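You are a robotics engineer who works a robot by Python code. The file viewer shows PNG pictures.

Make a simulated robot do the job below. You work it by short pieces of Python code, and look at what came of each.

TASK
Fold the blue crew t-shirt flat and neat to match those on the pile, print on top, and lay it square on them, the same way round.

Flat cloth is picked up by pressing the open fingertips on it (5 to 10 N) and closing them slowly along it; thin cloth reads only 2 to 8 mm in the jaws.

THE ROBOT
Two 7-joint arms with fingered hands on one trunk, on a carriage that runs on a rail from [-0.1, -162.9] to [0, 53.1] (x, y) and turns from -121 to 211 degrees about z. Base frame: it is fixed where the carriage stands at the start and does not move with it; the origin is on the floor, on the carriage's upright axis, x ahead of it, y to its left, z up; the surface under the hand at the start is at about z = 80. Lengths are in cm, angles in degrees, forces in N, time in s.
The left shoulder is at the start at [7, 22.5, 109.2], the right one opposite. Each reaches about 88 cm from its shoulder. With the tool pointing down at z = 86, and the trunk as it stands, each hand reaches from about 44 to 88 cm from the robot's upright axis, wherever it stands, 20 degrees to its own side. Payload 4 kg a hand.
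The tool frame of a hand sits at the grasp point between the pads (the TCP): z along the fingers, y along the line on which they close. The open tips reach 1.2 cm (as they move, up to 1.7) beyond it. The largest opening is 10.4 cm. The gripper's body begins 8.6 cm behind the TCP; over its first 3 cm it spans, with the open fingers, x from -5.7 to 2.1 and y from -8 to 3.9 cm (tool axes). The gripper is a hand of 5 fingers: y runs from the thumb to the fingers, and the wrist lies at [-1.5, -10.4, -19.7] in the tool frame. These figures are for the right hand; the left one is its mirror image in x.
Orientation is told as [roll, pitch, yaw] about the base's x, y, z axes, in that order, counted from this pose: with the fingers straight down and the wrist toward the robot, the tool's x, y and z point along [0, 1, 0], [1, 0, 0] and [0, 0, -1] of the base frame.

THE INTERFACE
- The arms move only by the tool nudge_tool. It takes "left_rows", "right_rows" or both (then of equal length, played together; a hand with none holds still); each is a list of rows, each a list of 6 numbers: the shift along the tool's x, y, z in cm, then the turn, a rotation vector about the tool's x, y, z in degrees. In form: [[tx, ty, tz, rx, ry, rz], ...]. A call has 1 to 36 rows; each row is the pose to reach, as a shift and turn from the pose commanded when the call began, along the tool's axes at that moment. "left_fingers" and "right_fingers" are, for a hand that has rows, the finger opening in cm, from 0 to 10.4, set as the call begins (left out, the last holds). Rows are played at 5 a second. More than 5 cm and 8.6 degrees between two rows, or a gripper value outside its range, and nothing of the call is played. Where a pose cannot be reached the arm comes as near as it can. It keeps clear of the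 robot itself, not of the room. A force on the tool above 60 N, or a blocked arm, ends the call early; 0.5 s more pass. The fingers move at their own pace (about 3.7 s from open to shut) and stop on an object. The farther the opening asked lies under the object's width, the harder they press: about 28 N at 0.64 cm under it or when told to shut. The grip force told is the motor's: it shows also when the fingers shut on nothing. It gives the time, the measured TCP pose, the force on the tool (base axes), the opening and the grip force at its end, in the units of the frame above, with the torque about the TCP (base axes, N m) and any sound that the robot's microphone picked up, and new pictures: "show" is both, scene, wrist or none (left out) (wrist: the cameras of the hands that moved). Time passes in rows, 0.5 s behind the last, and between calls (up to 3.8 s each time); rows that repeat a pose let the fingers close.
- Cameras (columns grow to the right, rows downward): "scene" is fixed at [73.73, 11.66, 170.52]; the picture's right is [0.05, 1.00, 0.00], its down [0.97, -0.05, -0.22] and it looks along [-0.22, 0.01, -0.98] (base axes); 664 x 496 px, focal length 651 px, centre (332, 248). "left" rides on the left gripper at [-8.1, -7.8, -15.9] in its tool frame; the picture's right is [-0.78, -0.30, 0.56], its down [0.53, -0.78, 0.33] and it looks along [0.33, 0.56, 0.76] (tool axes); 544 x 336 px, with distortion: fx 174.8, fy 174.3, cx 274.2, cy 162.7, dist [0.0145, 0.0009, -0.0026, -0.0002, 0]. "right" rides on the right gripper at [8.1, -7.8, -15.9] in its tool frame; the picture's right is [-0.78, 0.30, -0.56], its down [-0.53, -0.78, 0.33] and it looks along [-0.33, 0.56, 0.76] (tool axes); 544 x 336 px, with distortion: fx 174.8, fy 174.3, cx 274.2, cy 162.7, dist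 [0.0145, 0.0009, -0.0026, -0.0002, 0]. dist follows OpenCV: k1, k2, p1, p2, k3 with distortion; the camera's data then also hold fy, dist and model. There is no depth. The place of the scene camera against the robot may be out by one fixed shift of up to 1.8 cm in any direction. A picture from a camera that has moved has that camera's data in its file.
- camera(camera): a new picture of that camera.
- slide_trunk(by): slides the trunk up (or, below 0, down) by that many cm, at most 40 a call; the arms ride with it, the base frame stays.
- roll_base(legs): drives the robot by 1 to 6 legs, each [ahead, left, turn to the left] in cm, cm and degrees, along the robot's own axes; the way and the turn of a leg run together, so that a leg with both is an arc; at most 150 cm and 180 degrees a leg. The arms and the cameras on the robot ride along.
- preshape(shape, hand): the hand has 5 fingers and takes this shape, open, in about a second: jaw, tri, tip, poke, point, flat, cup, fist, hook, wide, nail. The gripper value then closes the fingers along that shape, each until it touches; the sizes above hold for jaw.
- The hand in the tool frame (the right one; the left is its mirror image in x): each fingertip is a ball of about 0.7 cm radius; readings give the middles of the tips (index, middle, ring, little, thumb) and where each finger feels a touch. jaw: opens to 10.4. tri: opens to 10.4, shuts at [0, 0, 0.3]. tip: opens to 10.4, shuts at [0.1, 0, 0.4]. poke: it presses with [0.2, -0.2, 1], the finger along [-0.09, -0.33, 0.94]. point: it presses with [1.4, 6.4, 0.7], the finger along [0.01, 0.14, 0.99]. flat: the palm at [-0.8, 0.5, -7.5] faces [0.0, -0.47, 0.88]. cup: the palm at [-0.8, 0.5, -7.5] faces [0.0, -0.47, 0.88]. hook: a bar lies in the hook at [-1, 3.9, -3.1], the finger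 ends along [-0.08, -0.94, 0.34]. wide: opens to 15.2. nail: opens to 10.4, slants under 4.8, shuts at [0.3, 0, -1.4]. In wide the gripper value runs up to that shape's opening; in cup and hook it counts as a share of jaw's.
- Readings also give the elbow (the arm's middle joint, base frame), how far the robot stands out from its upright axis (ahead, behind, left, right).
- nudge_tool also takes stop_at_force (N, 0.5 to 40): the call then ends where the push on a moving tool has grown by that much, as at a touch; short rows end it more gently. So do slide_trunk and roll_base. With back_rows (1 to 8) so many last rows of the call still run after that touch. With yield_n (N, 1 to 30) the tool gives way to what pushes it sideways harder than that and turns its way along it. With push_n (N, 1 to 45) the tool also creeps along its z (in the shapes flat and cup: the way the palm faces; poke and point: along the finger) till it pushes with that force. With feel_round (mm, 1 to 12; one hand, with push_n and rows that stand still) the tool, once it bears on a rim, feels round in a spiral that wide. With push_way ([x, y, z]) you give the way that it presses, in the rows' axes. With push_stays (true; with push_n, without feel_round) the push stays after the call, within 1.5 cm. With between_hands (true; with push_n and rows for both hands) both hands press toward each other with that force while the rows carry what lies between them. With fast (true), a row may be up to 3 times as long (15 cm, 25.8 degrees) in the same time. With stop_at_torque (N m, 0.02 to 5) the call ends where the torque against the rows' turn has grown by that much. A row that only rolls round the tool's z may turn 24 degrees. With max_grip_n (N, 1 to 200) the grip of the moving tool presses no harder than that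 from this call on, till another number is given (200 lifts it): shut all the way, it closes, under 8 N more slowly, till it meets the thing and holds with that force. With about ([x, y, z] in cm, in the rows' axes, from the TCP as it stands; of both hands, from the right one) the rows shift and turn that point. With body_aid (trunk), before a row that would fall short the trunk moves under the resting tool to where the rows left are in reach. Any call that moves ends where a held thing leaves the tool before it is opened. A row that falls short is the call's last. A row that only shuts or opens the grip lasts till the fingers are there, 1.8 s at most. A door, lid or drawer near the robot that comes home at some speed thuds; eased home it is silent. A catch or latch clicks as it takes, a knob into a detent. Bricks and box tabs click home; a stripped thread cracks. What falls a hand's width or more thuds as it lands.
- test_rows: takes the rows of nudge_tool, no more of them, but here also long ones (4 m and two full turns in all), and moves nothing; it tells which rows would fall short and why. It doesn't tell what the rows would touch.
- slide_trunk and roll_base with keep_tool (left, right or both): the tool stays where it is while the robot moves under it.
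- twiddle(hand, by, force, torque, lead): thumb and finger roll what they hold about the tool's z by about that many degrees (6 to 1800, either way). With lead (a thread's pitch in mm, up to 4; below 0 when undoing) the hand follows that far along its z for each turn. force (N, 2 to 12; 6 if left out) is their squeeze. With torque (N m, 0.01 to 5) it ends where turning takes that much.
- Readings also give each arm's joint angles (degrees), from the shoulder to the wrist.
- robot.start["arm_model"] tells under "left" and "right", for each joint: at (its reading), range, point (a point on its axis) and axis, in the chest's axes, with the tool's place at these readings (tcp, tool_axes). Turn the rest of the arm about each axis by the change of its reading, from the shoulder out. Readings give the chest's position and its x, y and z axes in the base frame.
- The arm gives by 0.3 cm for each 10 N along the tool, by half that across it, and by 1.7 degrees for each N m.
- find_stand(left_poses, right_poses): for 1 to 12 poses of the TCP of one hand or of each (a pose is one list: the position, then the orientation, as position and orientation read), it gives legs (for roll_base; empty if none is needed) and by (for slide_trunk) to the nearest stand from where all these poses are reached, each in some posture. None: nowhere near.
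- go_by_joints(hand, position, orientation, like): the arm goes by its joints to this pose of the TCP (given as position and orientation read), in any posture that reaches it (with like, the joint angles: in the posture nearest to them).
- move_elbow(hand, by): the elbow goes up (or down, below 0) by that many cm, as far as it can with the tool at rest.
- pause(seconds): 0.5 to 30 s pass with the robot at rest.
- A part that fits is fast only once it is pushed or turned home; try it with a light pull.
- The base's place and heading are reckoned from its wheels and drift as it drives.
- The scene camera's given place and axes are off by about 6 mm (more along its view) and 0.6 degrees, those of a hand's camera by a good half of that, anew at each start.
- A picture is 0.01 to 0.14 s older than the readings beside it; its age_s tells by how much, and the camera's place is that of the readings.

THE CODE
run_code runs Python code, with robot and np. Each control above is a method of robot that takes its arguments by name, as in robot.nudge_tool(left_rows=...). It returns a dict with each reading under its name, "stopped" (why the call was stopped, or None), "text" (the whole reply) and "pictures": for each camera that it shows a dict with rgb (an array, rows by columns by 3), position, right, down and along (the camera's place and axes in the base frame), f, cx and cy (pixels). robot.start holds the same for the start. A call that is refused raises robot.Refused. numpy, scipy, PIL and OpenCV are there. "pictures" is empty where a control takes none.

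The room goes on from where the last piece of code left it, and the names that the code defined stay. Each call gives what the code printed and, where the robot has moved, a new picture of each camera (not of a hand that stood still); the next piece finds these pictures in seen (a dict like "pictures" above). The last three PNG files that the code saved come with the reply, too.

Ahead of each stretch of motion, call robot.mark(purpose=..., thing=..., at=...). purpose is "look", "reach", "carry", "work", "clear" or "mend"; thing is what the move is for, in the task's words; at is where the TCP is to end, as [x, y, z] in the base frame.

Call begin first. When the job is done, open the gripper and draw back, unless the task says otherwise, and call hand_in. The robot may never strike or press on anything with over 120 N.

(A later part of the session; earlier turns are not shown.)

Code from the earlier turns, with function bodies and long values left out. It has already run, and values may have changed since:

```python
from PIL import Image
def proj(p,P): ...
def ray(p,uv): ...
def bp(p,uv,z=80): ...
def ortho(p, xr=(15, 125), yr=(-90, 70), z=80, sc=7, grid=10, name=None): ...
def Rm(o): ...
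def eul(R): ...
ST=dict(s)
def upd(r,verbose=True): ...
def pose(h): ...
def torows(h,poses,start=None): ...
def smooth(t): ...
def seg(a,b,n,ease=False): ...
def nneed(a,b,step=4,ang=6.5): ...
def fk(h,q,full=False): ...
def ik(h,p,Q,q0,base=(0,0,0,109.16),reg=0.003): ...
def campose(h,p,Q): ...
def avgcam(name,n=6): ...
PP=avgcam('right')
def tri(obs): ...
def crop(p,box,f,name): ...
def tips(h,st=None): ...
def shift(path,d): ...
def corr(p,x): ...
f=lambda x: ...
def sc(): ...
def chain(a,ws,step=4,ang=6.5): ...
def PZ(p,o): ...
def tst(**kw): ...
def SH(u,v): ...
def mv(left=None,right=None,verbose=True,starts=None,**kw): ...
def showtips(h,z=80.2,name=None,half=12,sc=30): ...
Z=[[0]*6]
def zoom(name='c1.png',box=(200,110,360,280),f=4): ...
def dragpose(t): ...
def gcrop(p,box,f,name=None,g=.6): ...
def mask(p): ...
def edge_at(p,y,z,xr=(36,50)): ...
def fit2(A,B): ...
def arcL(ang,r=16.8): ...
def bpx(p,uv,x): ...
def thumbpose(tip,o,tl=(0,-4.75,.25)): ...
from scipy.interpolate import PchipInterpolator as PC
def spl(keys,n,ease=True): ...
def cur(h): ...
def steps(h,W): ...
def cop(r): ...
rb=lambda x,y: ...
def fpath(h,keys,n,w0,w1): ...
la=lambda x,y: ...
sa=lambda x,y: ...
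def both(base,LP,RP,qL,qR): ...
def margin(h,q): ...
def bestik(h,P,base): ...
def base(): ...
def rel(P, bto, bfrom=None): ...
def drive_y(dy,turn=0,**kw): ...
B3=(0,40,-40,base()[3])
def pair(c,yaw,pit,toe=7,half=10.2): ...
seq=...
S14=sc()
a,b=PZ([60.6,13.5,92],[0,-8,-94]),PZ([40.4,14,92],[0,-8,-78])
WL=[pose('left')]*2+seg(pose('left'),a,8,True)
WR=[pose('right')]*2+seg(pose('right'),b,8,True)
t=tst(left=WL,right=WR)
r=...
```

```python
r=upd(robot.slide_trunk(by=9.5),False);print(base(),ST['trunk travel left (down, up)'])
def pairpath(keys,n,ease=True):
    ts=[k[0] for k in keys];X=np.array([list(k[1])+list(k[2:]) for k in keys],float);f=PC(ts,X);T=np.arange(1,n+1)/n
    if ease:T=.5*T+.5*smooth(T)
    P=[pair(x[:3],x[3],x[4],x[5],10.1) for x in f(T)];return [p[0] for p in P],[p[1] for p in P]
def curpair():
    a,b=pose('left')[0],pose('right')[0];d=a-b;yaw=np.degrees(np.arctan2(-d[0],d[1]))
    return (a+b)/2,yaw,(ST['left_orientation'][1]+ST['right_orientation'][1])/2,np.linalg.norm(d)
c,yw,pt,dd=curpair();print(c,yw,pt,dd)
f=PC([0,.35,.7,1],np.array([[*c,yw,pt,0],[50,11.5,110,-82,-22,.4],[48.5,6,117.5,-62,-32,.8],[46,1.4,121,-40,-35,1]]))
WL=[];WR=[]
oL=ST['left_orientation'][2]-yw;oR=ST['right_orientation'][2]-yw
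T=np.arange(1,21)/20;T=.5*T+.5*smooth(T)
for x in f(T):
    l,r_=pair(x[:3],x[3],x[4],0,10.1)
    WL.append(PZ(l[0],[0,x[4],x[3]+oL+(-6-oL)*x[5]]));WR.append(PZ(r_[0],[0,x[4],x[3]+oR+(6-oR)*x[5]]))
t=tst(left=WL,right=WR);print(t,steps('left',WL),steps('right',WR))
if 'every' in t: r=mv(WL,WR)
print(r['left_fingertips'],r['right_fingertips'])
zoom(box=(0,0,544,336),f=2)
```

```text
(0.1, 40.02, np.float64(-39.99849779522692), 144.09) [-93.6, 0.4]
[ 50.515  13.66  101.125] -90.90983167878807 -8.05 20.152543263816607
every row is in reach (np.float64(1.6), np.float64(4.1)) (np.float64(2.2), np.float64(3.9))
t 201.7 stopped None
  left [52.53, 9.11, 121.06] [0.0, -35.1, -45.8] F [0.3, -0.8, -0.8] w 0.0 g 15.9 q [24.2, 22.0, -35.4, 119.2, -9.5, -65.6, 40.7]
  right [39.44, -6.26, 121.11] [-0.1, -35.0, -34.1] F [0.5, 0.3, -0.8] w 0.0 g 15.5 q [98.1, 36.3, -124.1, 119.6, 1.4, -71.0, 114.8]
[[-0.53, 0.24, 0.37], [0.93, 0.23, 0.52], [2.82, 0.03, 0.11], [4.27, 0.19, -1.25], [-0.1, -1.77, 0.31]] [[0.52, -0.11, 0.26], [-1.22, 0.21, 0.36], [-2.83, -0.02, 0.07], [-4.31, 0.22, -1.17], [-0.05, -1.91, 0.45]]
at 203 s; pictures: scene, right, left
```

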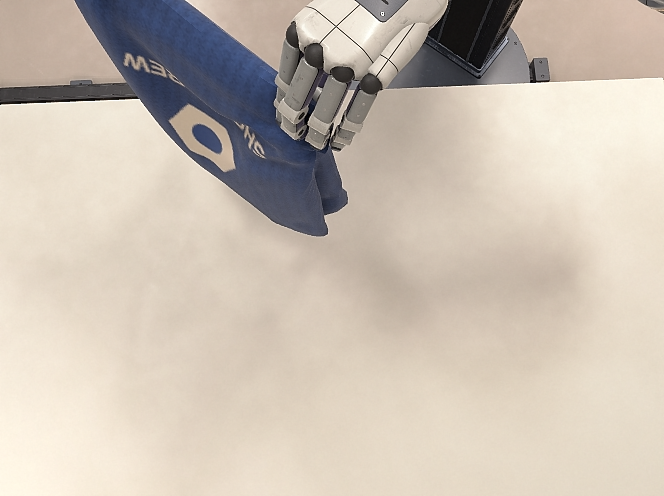

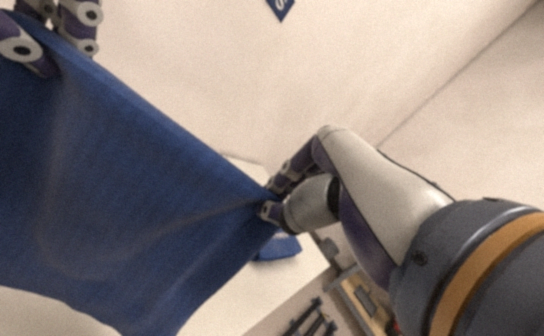

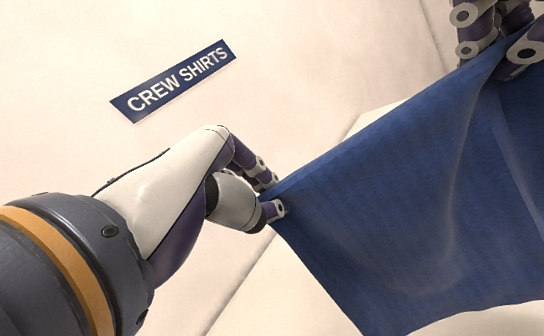

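```python
A=avgcam('left',6);B=avgcam('right',8);S15=sc()
gcrop(A,(240,20,544,336),3,'c1.png',g=.55);gcrop(B,(0,20,320,336),3,'c2.png',g=.55);gcrop(S15,(60,0,400,260),4,'c3.png',g=.6);
```

```text
at 203 s; pictures: c1.png, c2.png, c3.png
```

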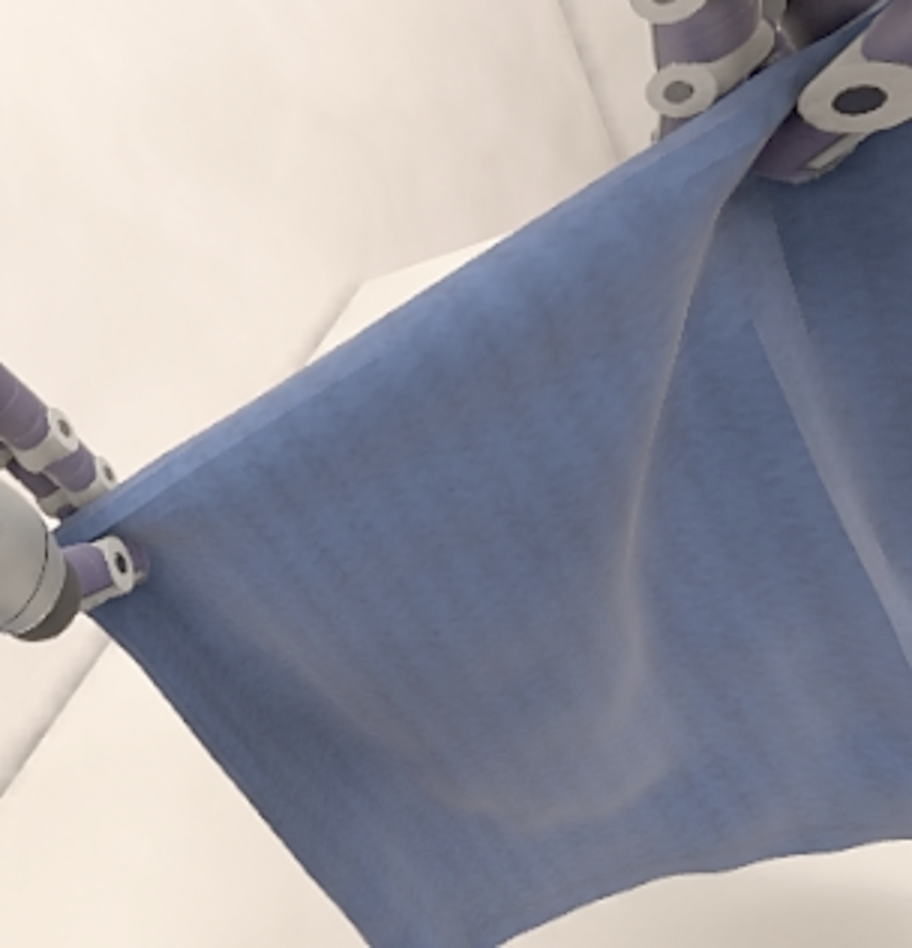

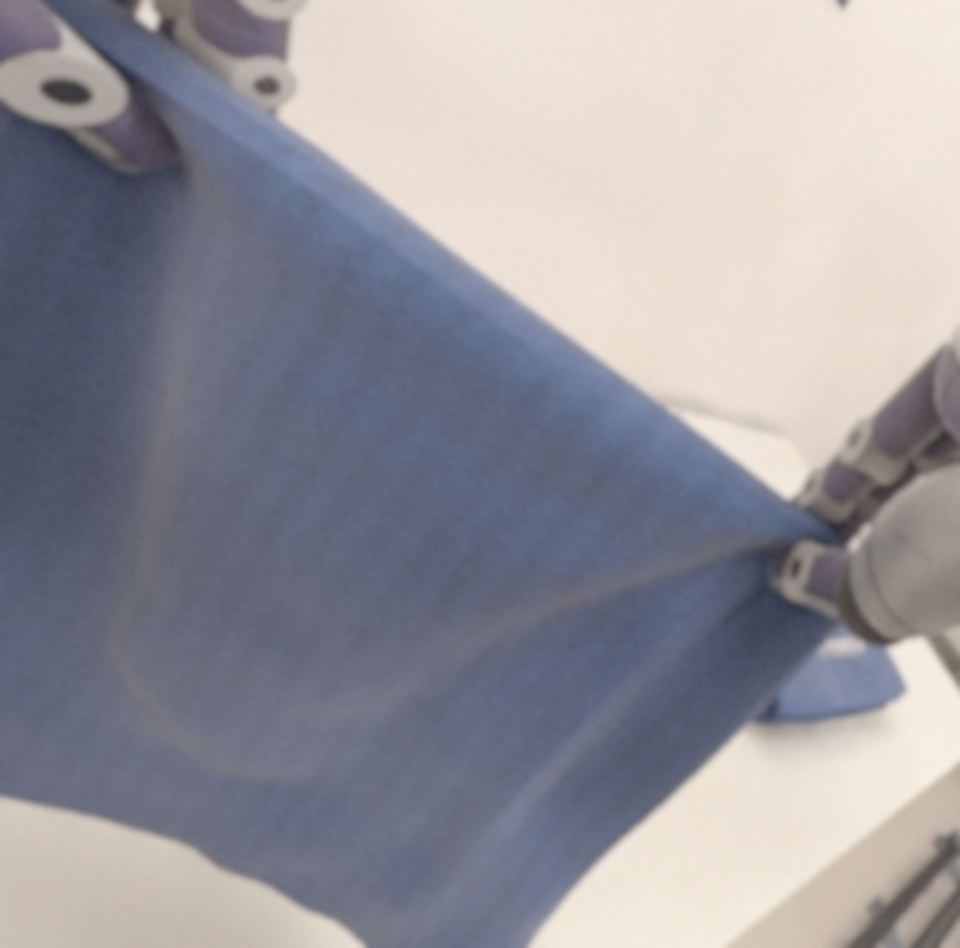

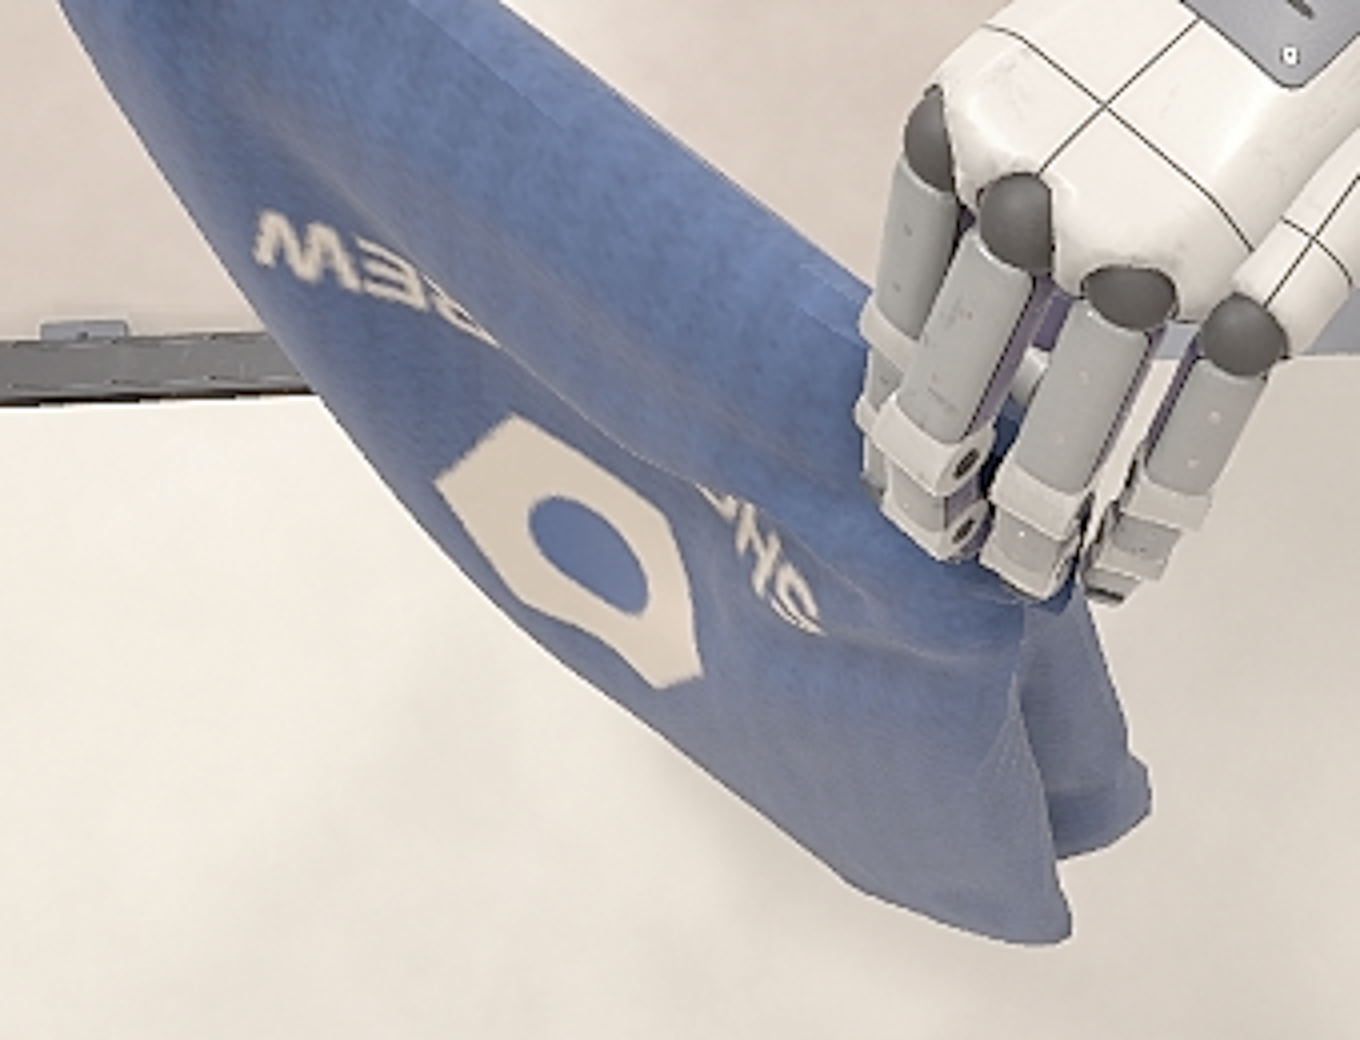

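```python
c,yw,pt,dd=curpair();nn=np.array([np.cos(np.radians(yw)),np.sin(np.radians(yw)),0]);ll=np.array([-nn[1],nn[0],0])
def loc(P): d=np.atleast_2d(P)-c; return np.c_[d@nn,d@ll,d[:,2]].round(1).tolist()
print('logo',[loc(bp(S15,(207,138),z)) for z in(105,107.5,110)])
print('shoulder corner',[loc(bp(S15,(325,235),z)) for z in(90,92,94)])
print('hem corner',[loc(bp(S15,(347,200),z)) for z in(92,94,96)])
for z in(92,95,98):
    print(z,'hem edge L cam',loc(bp(A,[(405,335),(460,312),(540,299)],z)),'R cam',loc(bp(B,[(2,286),(60,302),(120,334)],z)))
PD=np.array([np.cos(np.radians(-6.3)),np.sin(np.radians(-6.3)),0]);PN=np.array([42.2,-54.2,0])
def lay(sv,z,pit): return pair(PN+PD*sv+[0,0,z],-6.3,pit,6,10.1)
B4=(0,-49.5,-6.3,base()[3])
seq=[lay(40,121,-35),lay(38,116,-35),lay(30,113,-38),lay(18,104,-45),lay(8,94,-50),lay(3,88,-55),lay(-5,88,-55)]
print(tst(left=[rel(x[0],B4) for x in seq],right=[rel(x[1],B4) for x in seq]))
```

```text
logo [[[2.3, -0.7, -16.1]], [[2.8, 0.3, -13.6]], [[3.2, 1.3, -11.1]]]
shoulder corner [[[0.2, 13.2, -31.1]], [[0.6, 13.5, -29.1]], [[0.9, 13.8, -27.1]]]
hem corner [[[-4.6, 12.9, -29.1]], [[-4.1, 13.2, -27.1]], [[-3.6, 13.6, -25.1]]]
92 hem edge L cam [[-2.3, 9.5, -29.1], [-1.9, 1.6, -29.1], [-2.8, -6.2, -29.1]] R cam [[-2.2, 7.9, -29.1], [-1.9, 1.9, -29.1], [-2.9, -6.7, -29.1]]
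95 hem edge L cam [[-3.5, 9.0, -26.1], [-3.0, 1.7, -26.1], [-3.9, -5.5, -26.1]] R cam [[-3.3, 6.9, -26.1], [-3.1, 1.5, -26.1], [-4.0, -6.5, -26.1]]
98 hem edge L cam [[-4.6, 8.5, -23.1], [-4.2, 1.9, -23.1], [-5.0, -4.7, -23.1]] R cam [[-4.4, 6.0, -23.1], [-4.2, 1.0, -23.1], [-5.1, -6.2, -23.1]]
every row is in reach
at 203 s; pictures: scene
```

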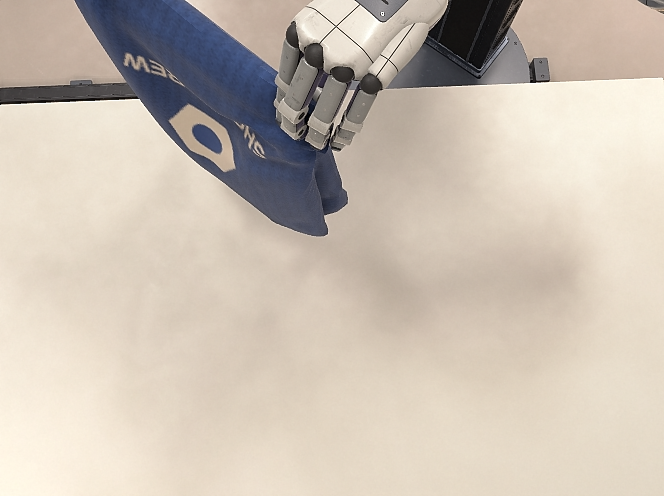

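```python
r=drive_y(-58,turn=33.7);print(r['robot x, y, heading'],base())
A=avgcam('left',4);B=avgcam('right',8)
gcrop(B,(150,100,544,336),3,'c1.png',g=.7)
o1=ortho(PP,xr=(25,85),yr=(-90,-34),z=85,sc=12,grid=5);o2=ortho(B,xr=(25,85),yr=(-90,-34),z=85,sc=12,grid=5)
Image.fromarray(np.hstack([o1,o2])).save('c2.png')
```

```text
t 206.1 stopped None
  left [60.84, -14.77, 121.08] [-0.1, -35.1, -12.9] F [0.8, -0.5, -0.8] w 0.0 g 16.4 q [24.3, 22.1, -35.4, 119.1, -9.4, -65.6, 40.6]
  right [58.2, -34.78, 121.14] [-0.1, -35.0, -1.1] F [-0.3, 0.3, -0.8] w 0.0 g 16.5 q [98.1, 36.3, -124.1, 119.6, 1.4, -71.1, 114.9]
[0.33, -17.34, -7.1] (-0.0, -17.27, np.float64(-7.07100598023294), 144.0)
at 208 s; pictures: scene, right, left, c1.png, c2.png
```

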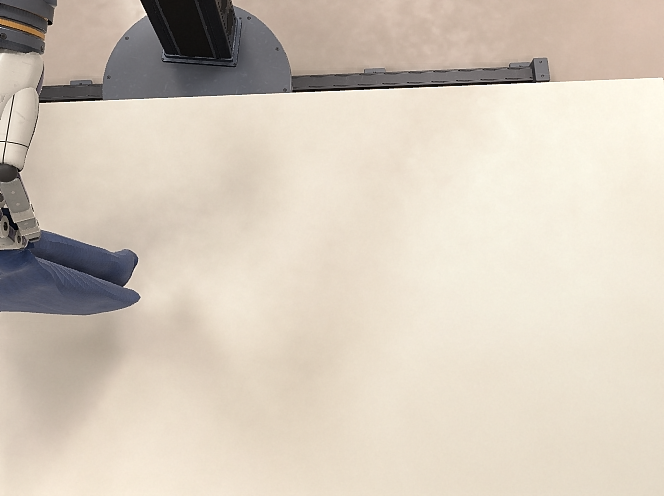

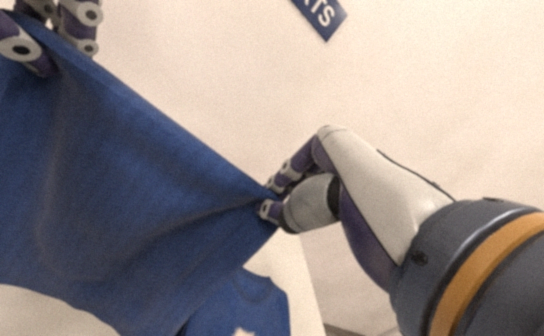

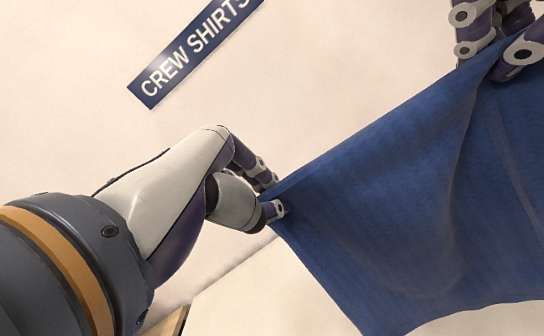

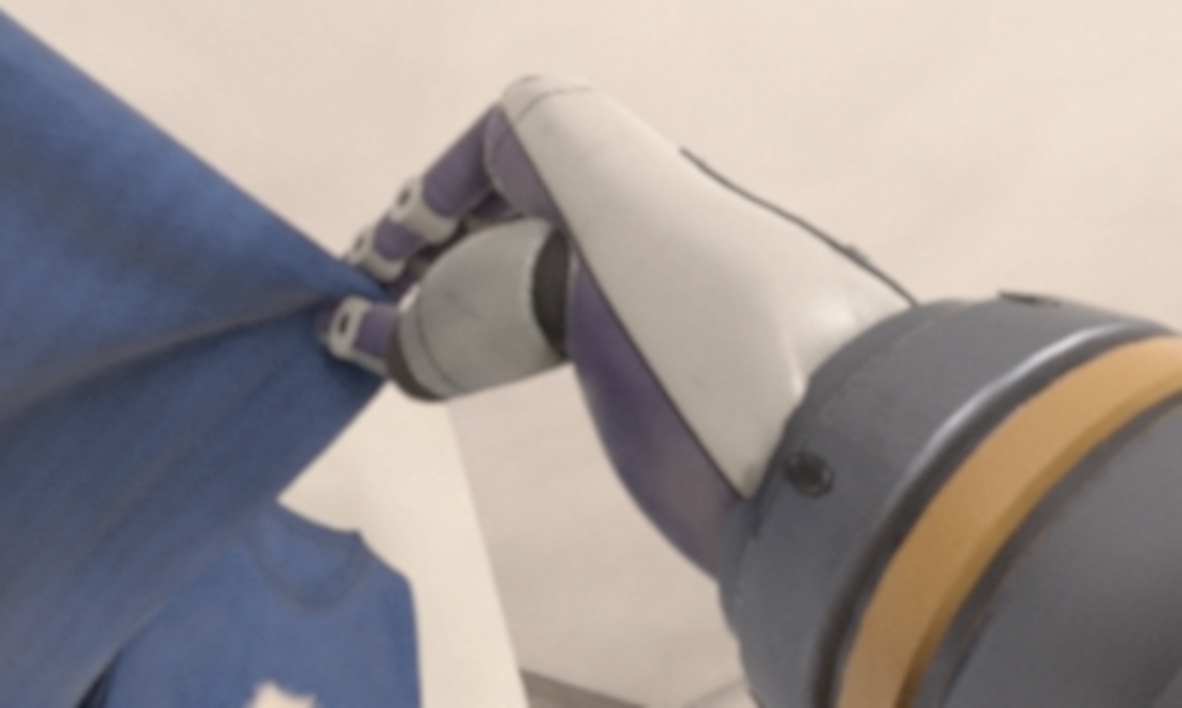

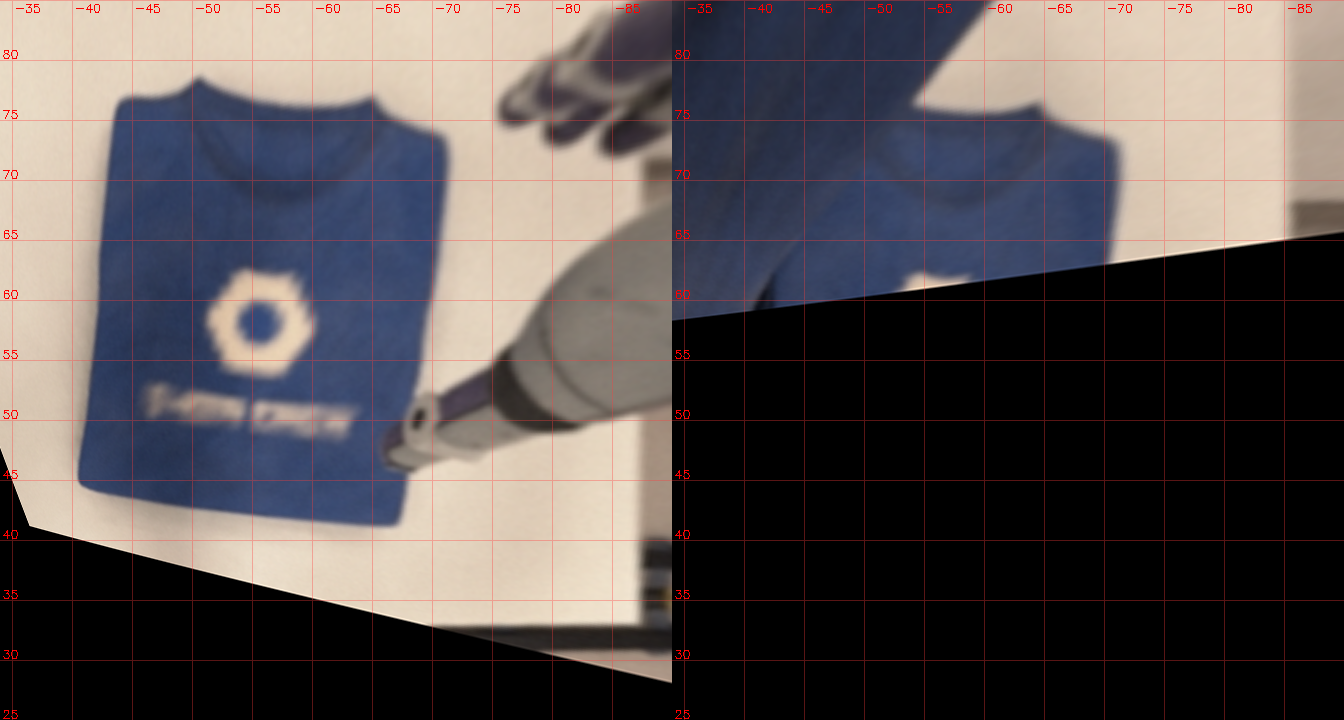

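```python
r=drive_y(-32.2);print(r['robot x, y, heading'],base())
PN=np.array([42.0,-54.1,0])
def laypath(keys,n,ease=True):
    X=np.array(keys,float);f=PC(X[:,0],X[:,1:]);T=np.arange(1,n+1)/n
    if ease:T=.5*T+.5*smooth(T)
    P=[lay(*x) for x in f(T)];return [p[0] for p in P],[p[1] for p in P]
e=lay(40,119,-35)
WL=spl([(0,*cur('left')),(.7,lay(36,121,-35)[0][0],eul(e[0][1])),(1,e[0][0],eul(e[0][1]))],14)
WR=spl([(0,*cur('right')),(.7,lay(36,121,-35)[1][0],eul(e[1][1])),(1,e[1][0],eul(e[1][1]))],14)
t=tst(left=WL,right=WR);print(t)
if 'every' in t: r=mv(WL,WR)
A=avgcam('left',4);B=avgcam('right',6)
Image.fromarray(np.hstack([gcrop(A,(240,130,544,336),2,g=.6),gcrop(B,(0,130,340,336),2,g=.6)])).save('c1.png')
```

```text
t 210.1 stopped None
  left [60.88, -46.42, 121.04] [-0.1, -35.1, -12.6] F [0.5, -0.1, -0.5] w 0.0 g 15.6 q [24.3, 22.1, -35.4, 119.1, -9.4, -65.6, 40.6]
  right [58.28, -66.43, 121.13] [-0.2, -35.0, -0.9] F [0.1, 0.3, -1.0] w 0.0 g 16.0 q [98.1, 36.3, -124.1, 119.6, 1.4, -71.1, 114.9]
[0.09, -49.44, -6.9] (0.05, -49.06, np.float64(-6.921051882345499), 144.0)
every row is in reach
t 213.6 stopped None
  left [82.83, -48.73, 118.98] [0.1, -34.9, -12.3] F [0.6, -0.4, -0.7] w 0.0 g 15.6 q [49.8, 9.8, -35.2, 64.2, -1.5, -37.6, 35.4]
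  right [80.67, -68.77, 118.89] [0.2, -34.9, -0.6] F [-0.1, 0.0, -0.8] w 0.0 g 16.1 q [90.3, 17.1, -121.1, 62.5, 7.8, -33.5, 112.1]
at 215 s; pictures: scene, right, left, c1.png
```

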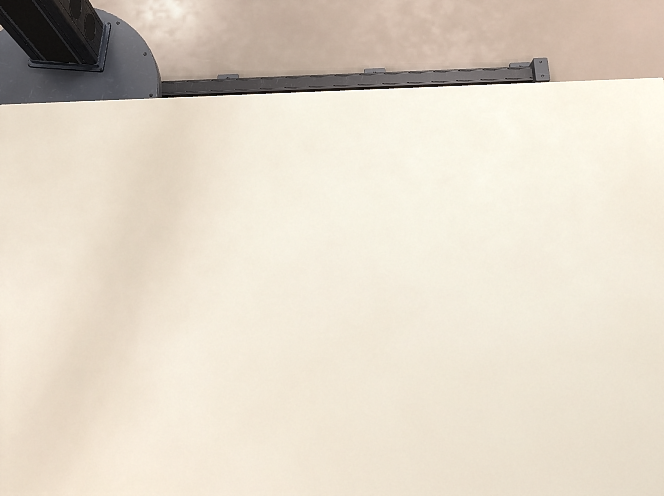

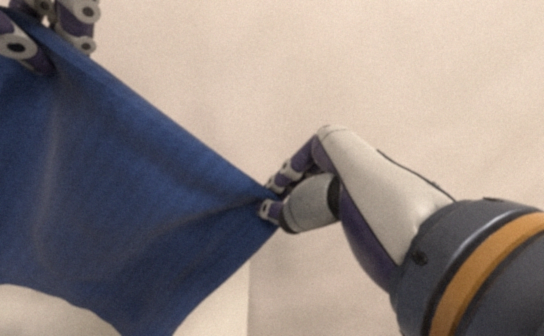

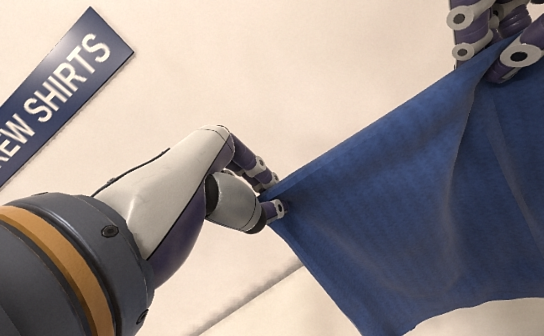

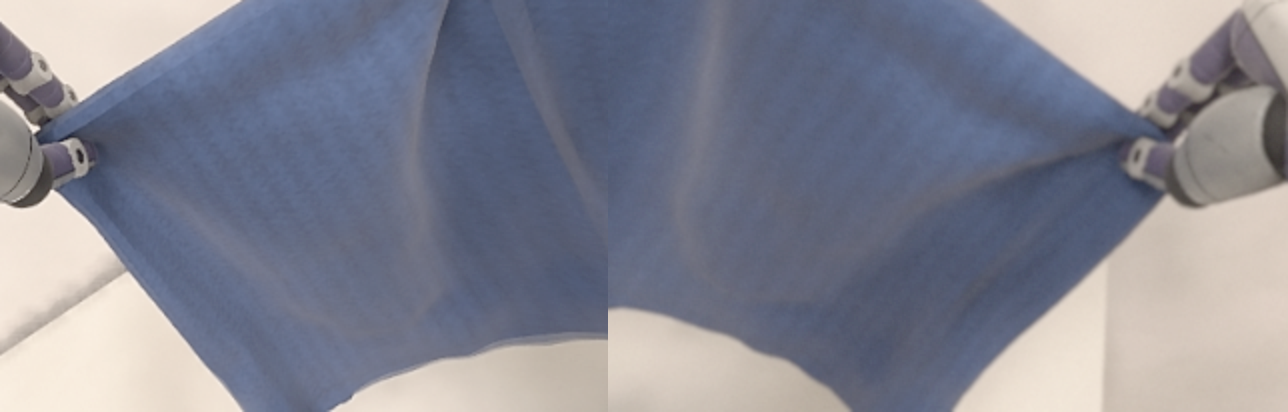

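```python
WL,WR=laypath([(0,40,119,-35),(.1,37.3,116.6,-35),(.25,31,114,-36),(.45,24,107.7,-39),(.66,16,100,-43),(.86,9,93.3,-46),(1,6,90.6,-48)],30)
t=tst(left=WL,right=WR);print(t,steps('left',WL))
if 'every' in t: r=mv(WL,WR)
A=avgcam('left',5);B=avgcam('right',8)
gcrop(A,(150,0,544,336),3,'c1.png',g=.7);gcrop(B,(0,0,394,336),3,'c2.png',g=.7)
o1=ortho(A,xr=(35,90),yr=(-80,-32),z=88,sc=12,grid=5);o2=ortho(B,xr=(35,90),yr=(-80,-32),z=88,sc=12,grid=5)
Image.fromarray(np.hstack([o1,o2])).save('c3.png')
```

```text
every row is in reach (np.float64(2.2), np.float64(0.8))
t 221.0 stopped None
  left [49.12, -44.7, 90.54] [0.4, -48.2, -12.6] F [1.2, -0.6, 0.0] w 0.0 g 16.2 q [-6.8, 17.6, -40.7, 81.4, -107.0, -38.0, 125.3]
  right [46.9, -64.92, 90.59] [-0.1, -48.0, -0.2] F [0.7, 0.3, -0.2] w 0.0 g 15.9 q [43.1, 24.3, -122.8, 81.3, -51.5, -85.3, 135.5]
at 221 s; pictures: scene, right, left, c1.png, c2.png, c3.png
```

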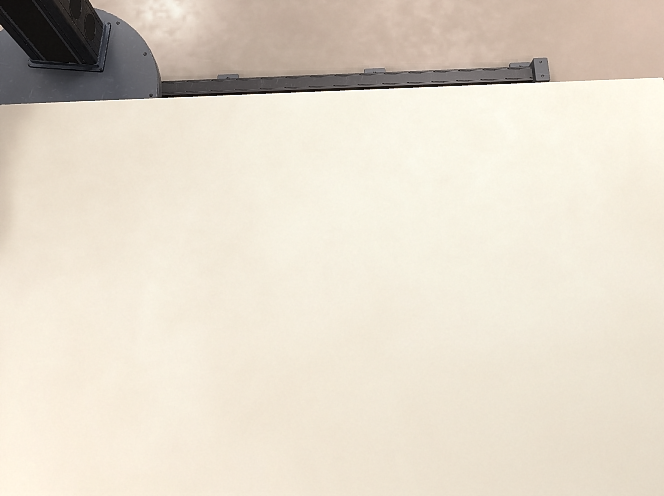

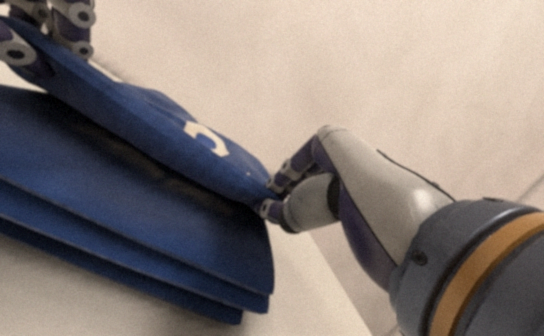

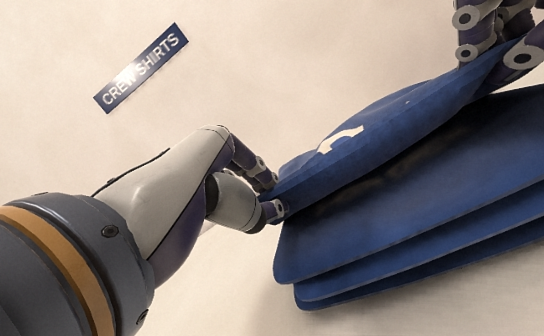

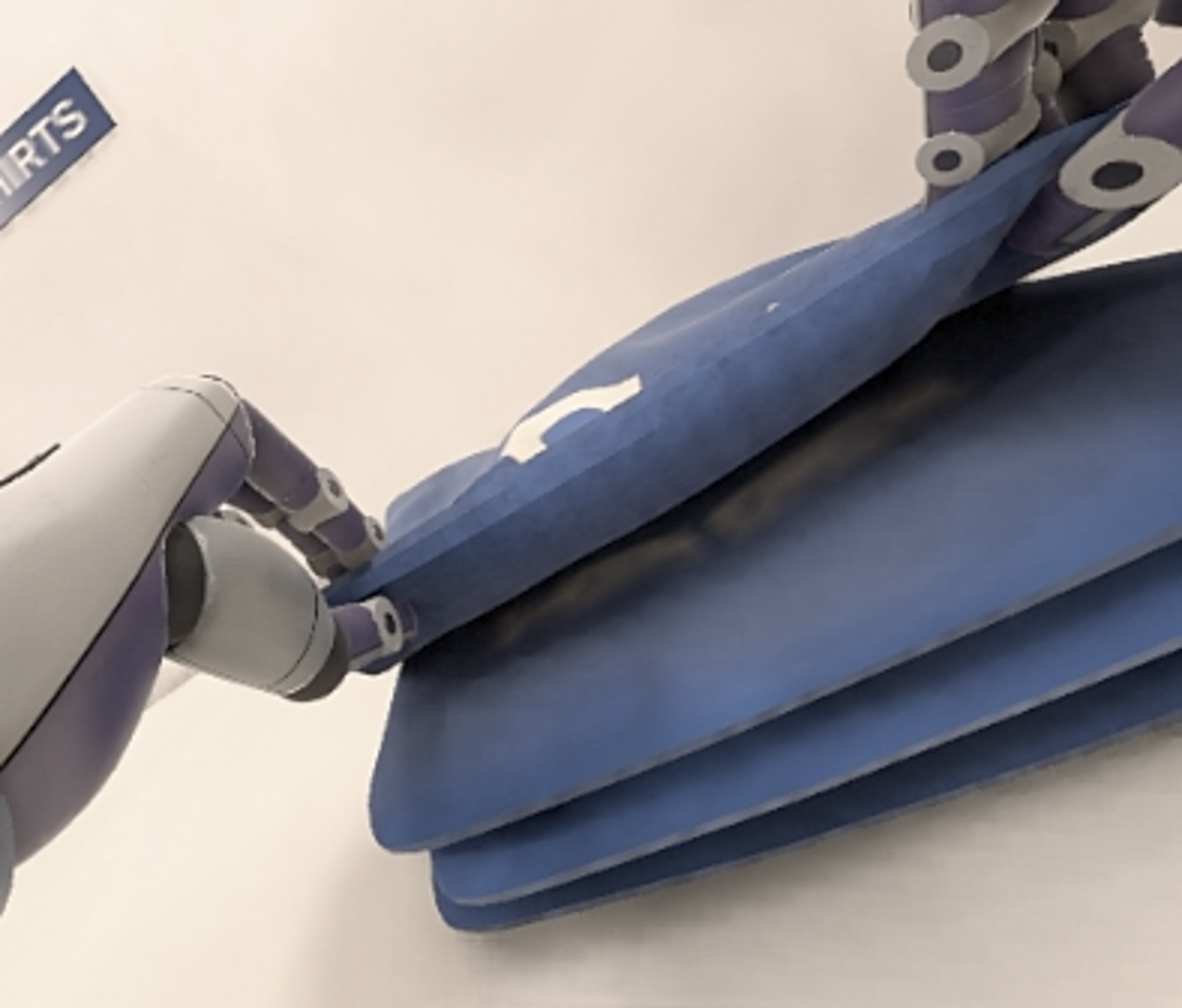

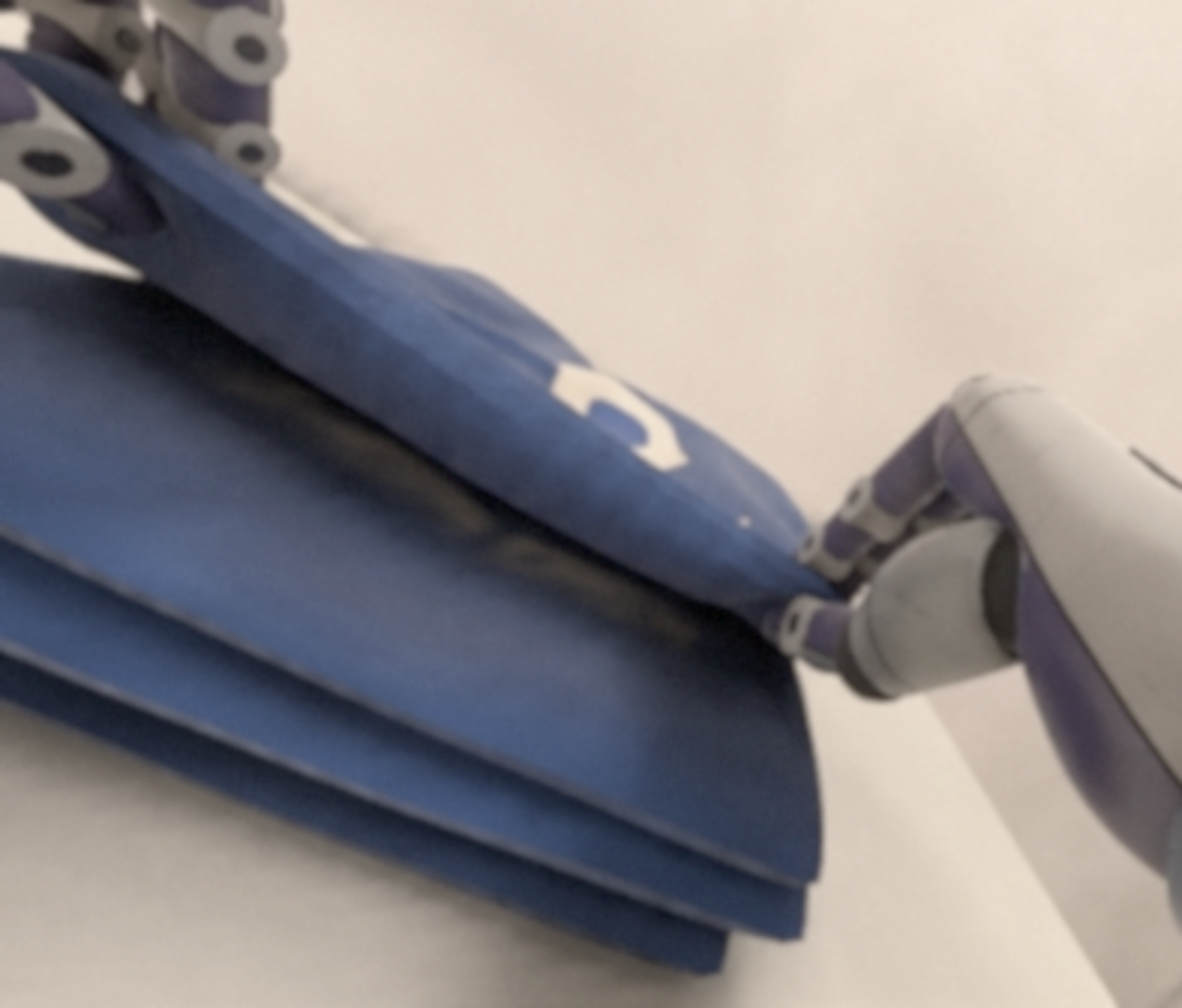

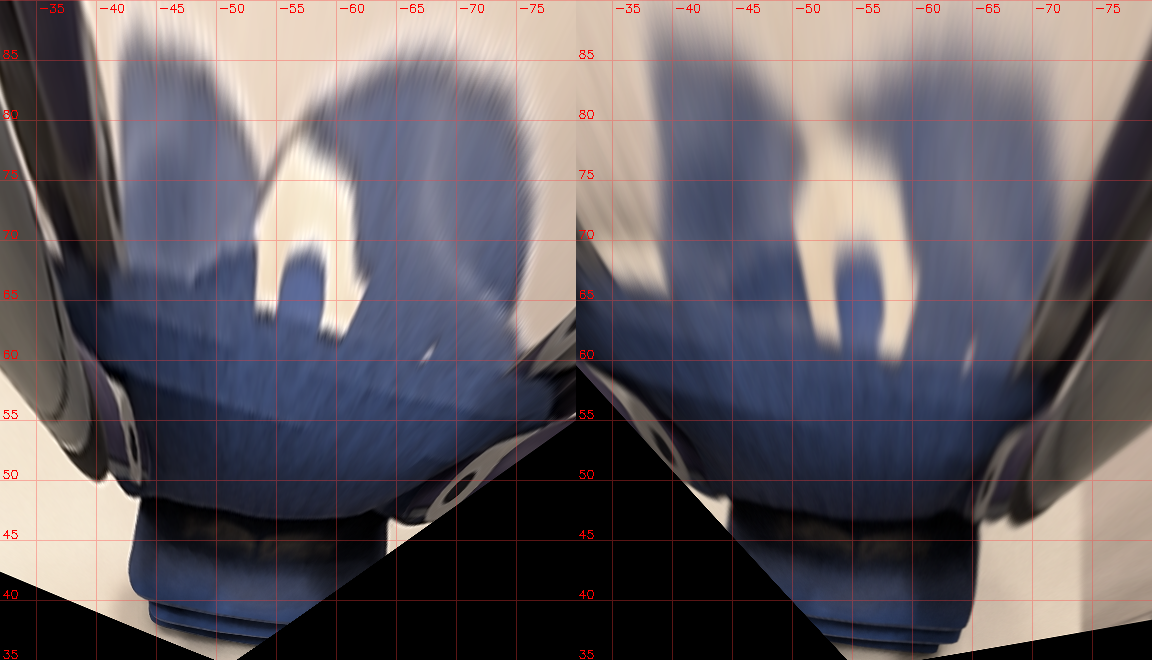

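```python
def ps(P): d=np.atleast_2d(P)-PN; return np.c_[d@PD,d@np.array([-PD[1],PD[0],0]),d[:,2]].round(1).tolist()
la=lambda x,y:(150+x/3-.33,y/3-.33);rb=lambda x,y:(x/3-.33,y/3-.33)
print('logo gap of pile',ps(tri([(A,la(703,535)),(B,rb(495,535))])[0]))
print('my logo hole top',ps(tri([(A,la(575,412)),(B,rb(612,402))])[0]),'speck',ps(tri([(A,la(772,307)),(B,rb(746,521))])[0]))
for z in(84,85):
    print(z,'L',ps(bp(A,[la(403,665),la(370,800),la(385,848),la(430,850),la(700,745),la(1000,612),la(1180,535)],z)))
    print(z,'R',ps(bp(B,[rb(795,660),rb(820,800),rb(818,882),rb(600,805),rb(300,680),rb(0,535)],z)))
print('TCP',ps(pose('left')[0]),ps(pose('right')[0]),'tips',ps(tips('left')),ps(tips('right')))
# nose of my fold: upper silhouette in the middle, seen by both cameras
for z in(91,92,93):
    print(z,'nose',ps(bp(A,[la(500,500),la(700,375),la(900,245)],z)),ps(bp(B,[rb(300,275),rb(500,400),rb(700,530)],z)))
```

```text
logo gap of pile [[7.2, -0.0, 85.6]]
my logo hole top [[13.0, 0.3, 90.6]] speck [[11.7, -7.5, 89.9]]
84 L [[14.2, 14.8, 84.0], [5.2, 15.4, 84.0], [2.6, 14.3, 84.0], [1.6, 12.5, 84.0], [0.8, 4.1, 84.0], [0.7, -2.6, 84.0], [0.6, -5.7, 84.0]]
84 R [[14.9, -14.9, 84.0], [5.1, -15.1, 84.0], [1.5, -14.4, 84.0], [0.7, -7.2, 84.0], [0.4, 0.2, 84.0], [0.6, 5.9, 84.0]]
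85 L [[11.9, 13.8, 85.0], [3.7, 14.4, 85.0], [1.3, 13.4, 85.0], [0.4, 11.7, 85.0], [-0.3, 4.1, 85.0], [-0.4, -2.1, 85.0], [-0.5, -4.9, 85.0]]
85 R [[12.6, -13.9, 85.0], [3.6, -14.1, 85.0], [0.3, -13.5, 85.0], [-0.4, -6.9, 85.0], [-0.7, -0.2, 85.0], [-0.4, 5.1, 85.0]]
TCP [[6.0, 10.1, 90.5]] [[6.1, -10.2, 90.6]] tips [[6.4, 9.6, 90.5], [6.7, 11.0, 90.4], [6.4, 12.9, 90.5], [5.7, 14.5, 91.5], [5.2, 10.1, 89.2]] [[6.3, -9.6, 90.5], [6.6, -11.4, 90.5], [6.4, -13.0, 90.5], [5.8, -14.6, 91.5], [5.2, -10.1, 89.1]]
91 nose [[5.2, 4.8, 91.0], [4.6, -1.8, 91.0], [4.5, -7.0, 91.0]] [[3.0, 5.6, 91.0], [3.2, 0.8, 91.0], [2.9, -5.3, 91.0]]
92 nose [[1.2, 4.6, 92.0], [0.7, -0.4, 92.0], [0.7, -4.5, 92.0]] [[-0.3, 3.5, 92.0], [-0.2, -0.2, 92.0], [-0.4, -5.0, 92.0]]
93 nose [[-2.8, 4.3, 93.0], [-3.1, 0.9, 93.0], [-3.1, -1.9, 93.0]] [[-3.6, 1.3, 93.0], [-3.5, -1.3, 93.0], [-3.7, -4.7, 93.0]]
at 221 s; pictures: none, as the robot has not moved
```

```python
WL,WR=laypath([(0,6,90.6,-48),(.5,4.4,89.2,-53),(1,3.5,88.0,-57)],6)
RL,RR=laypath([(0,3.5,88.0,-57),(.3,4.0,88.8,-57),(.42,3.6,89.0,-57),(.62,1.0,88.9,-57),(.8,-2.5,88.8,-55),(1,-6,90,-50)],18,False)
t=tst(left=WL+RL,right=WR+RR);print(t)
if 'every' in t:
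    r=mv(WL,WR,stop_at_force=5)
    A=avgcam('left',4);B=avgcam('right',6)
    gcrop(A,(150,0,544,336),3,'c1.png',g=.7);gcrop(B,(0,0,394,336),3,'c2.png',g=.7)
```

```text
every row is in reach
t 223.1 stopped None
  left [46.57, -44.46, 88.15] [-0.6, -56.9, -12.0] F [1.9, -0.2, 1.6] w 0.0 g 15.3 q [-3.7, 17.0, -49.3, 67.8, -119.4, -54.9, 142.4]
  right [44.3, -64.57, 88.16] [-0.1, -57.2, -0.1] F [1.0, 0.4, 3.4] w 0.0 g 16.3 q [33.4, 19.7, -120.5, 67.1, -62.3, -91.5, 141.8]
at 223 s; pictures: scene, right, left, c1.png, c2.png
```

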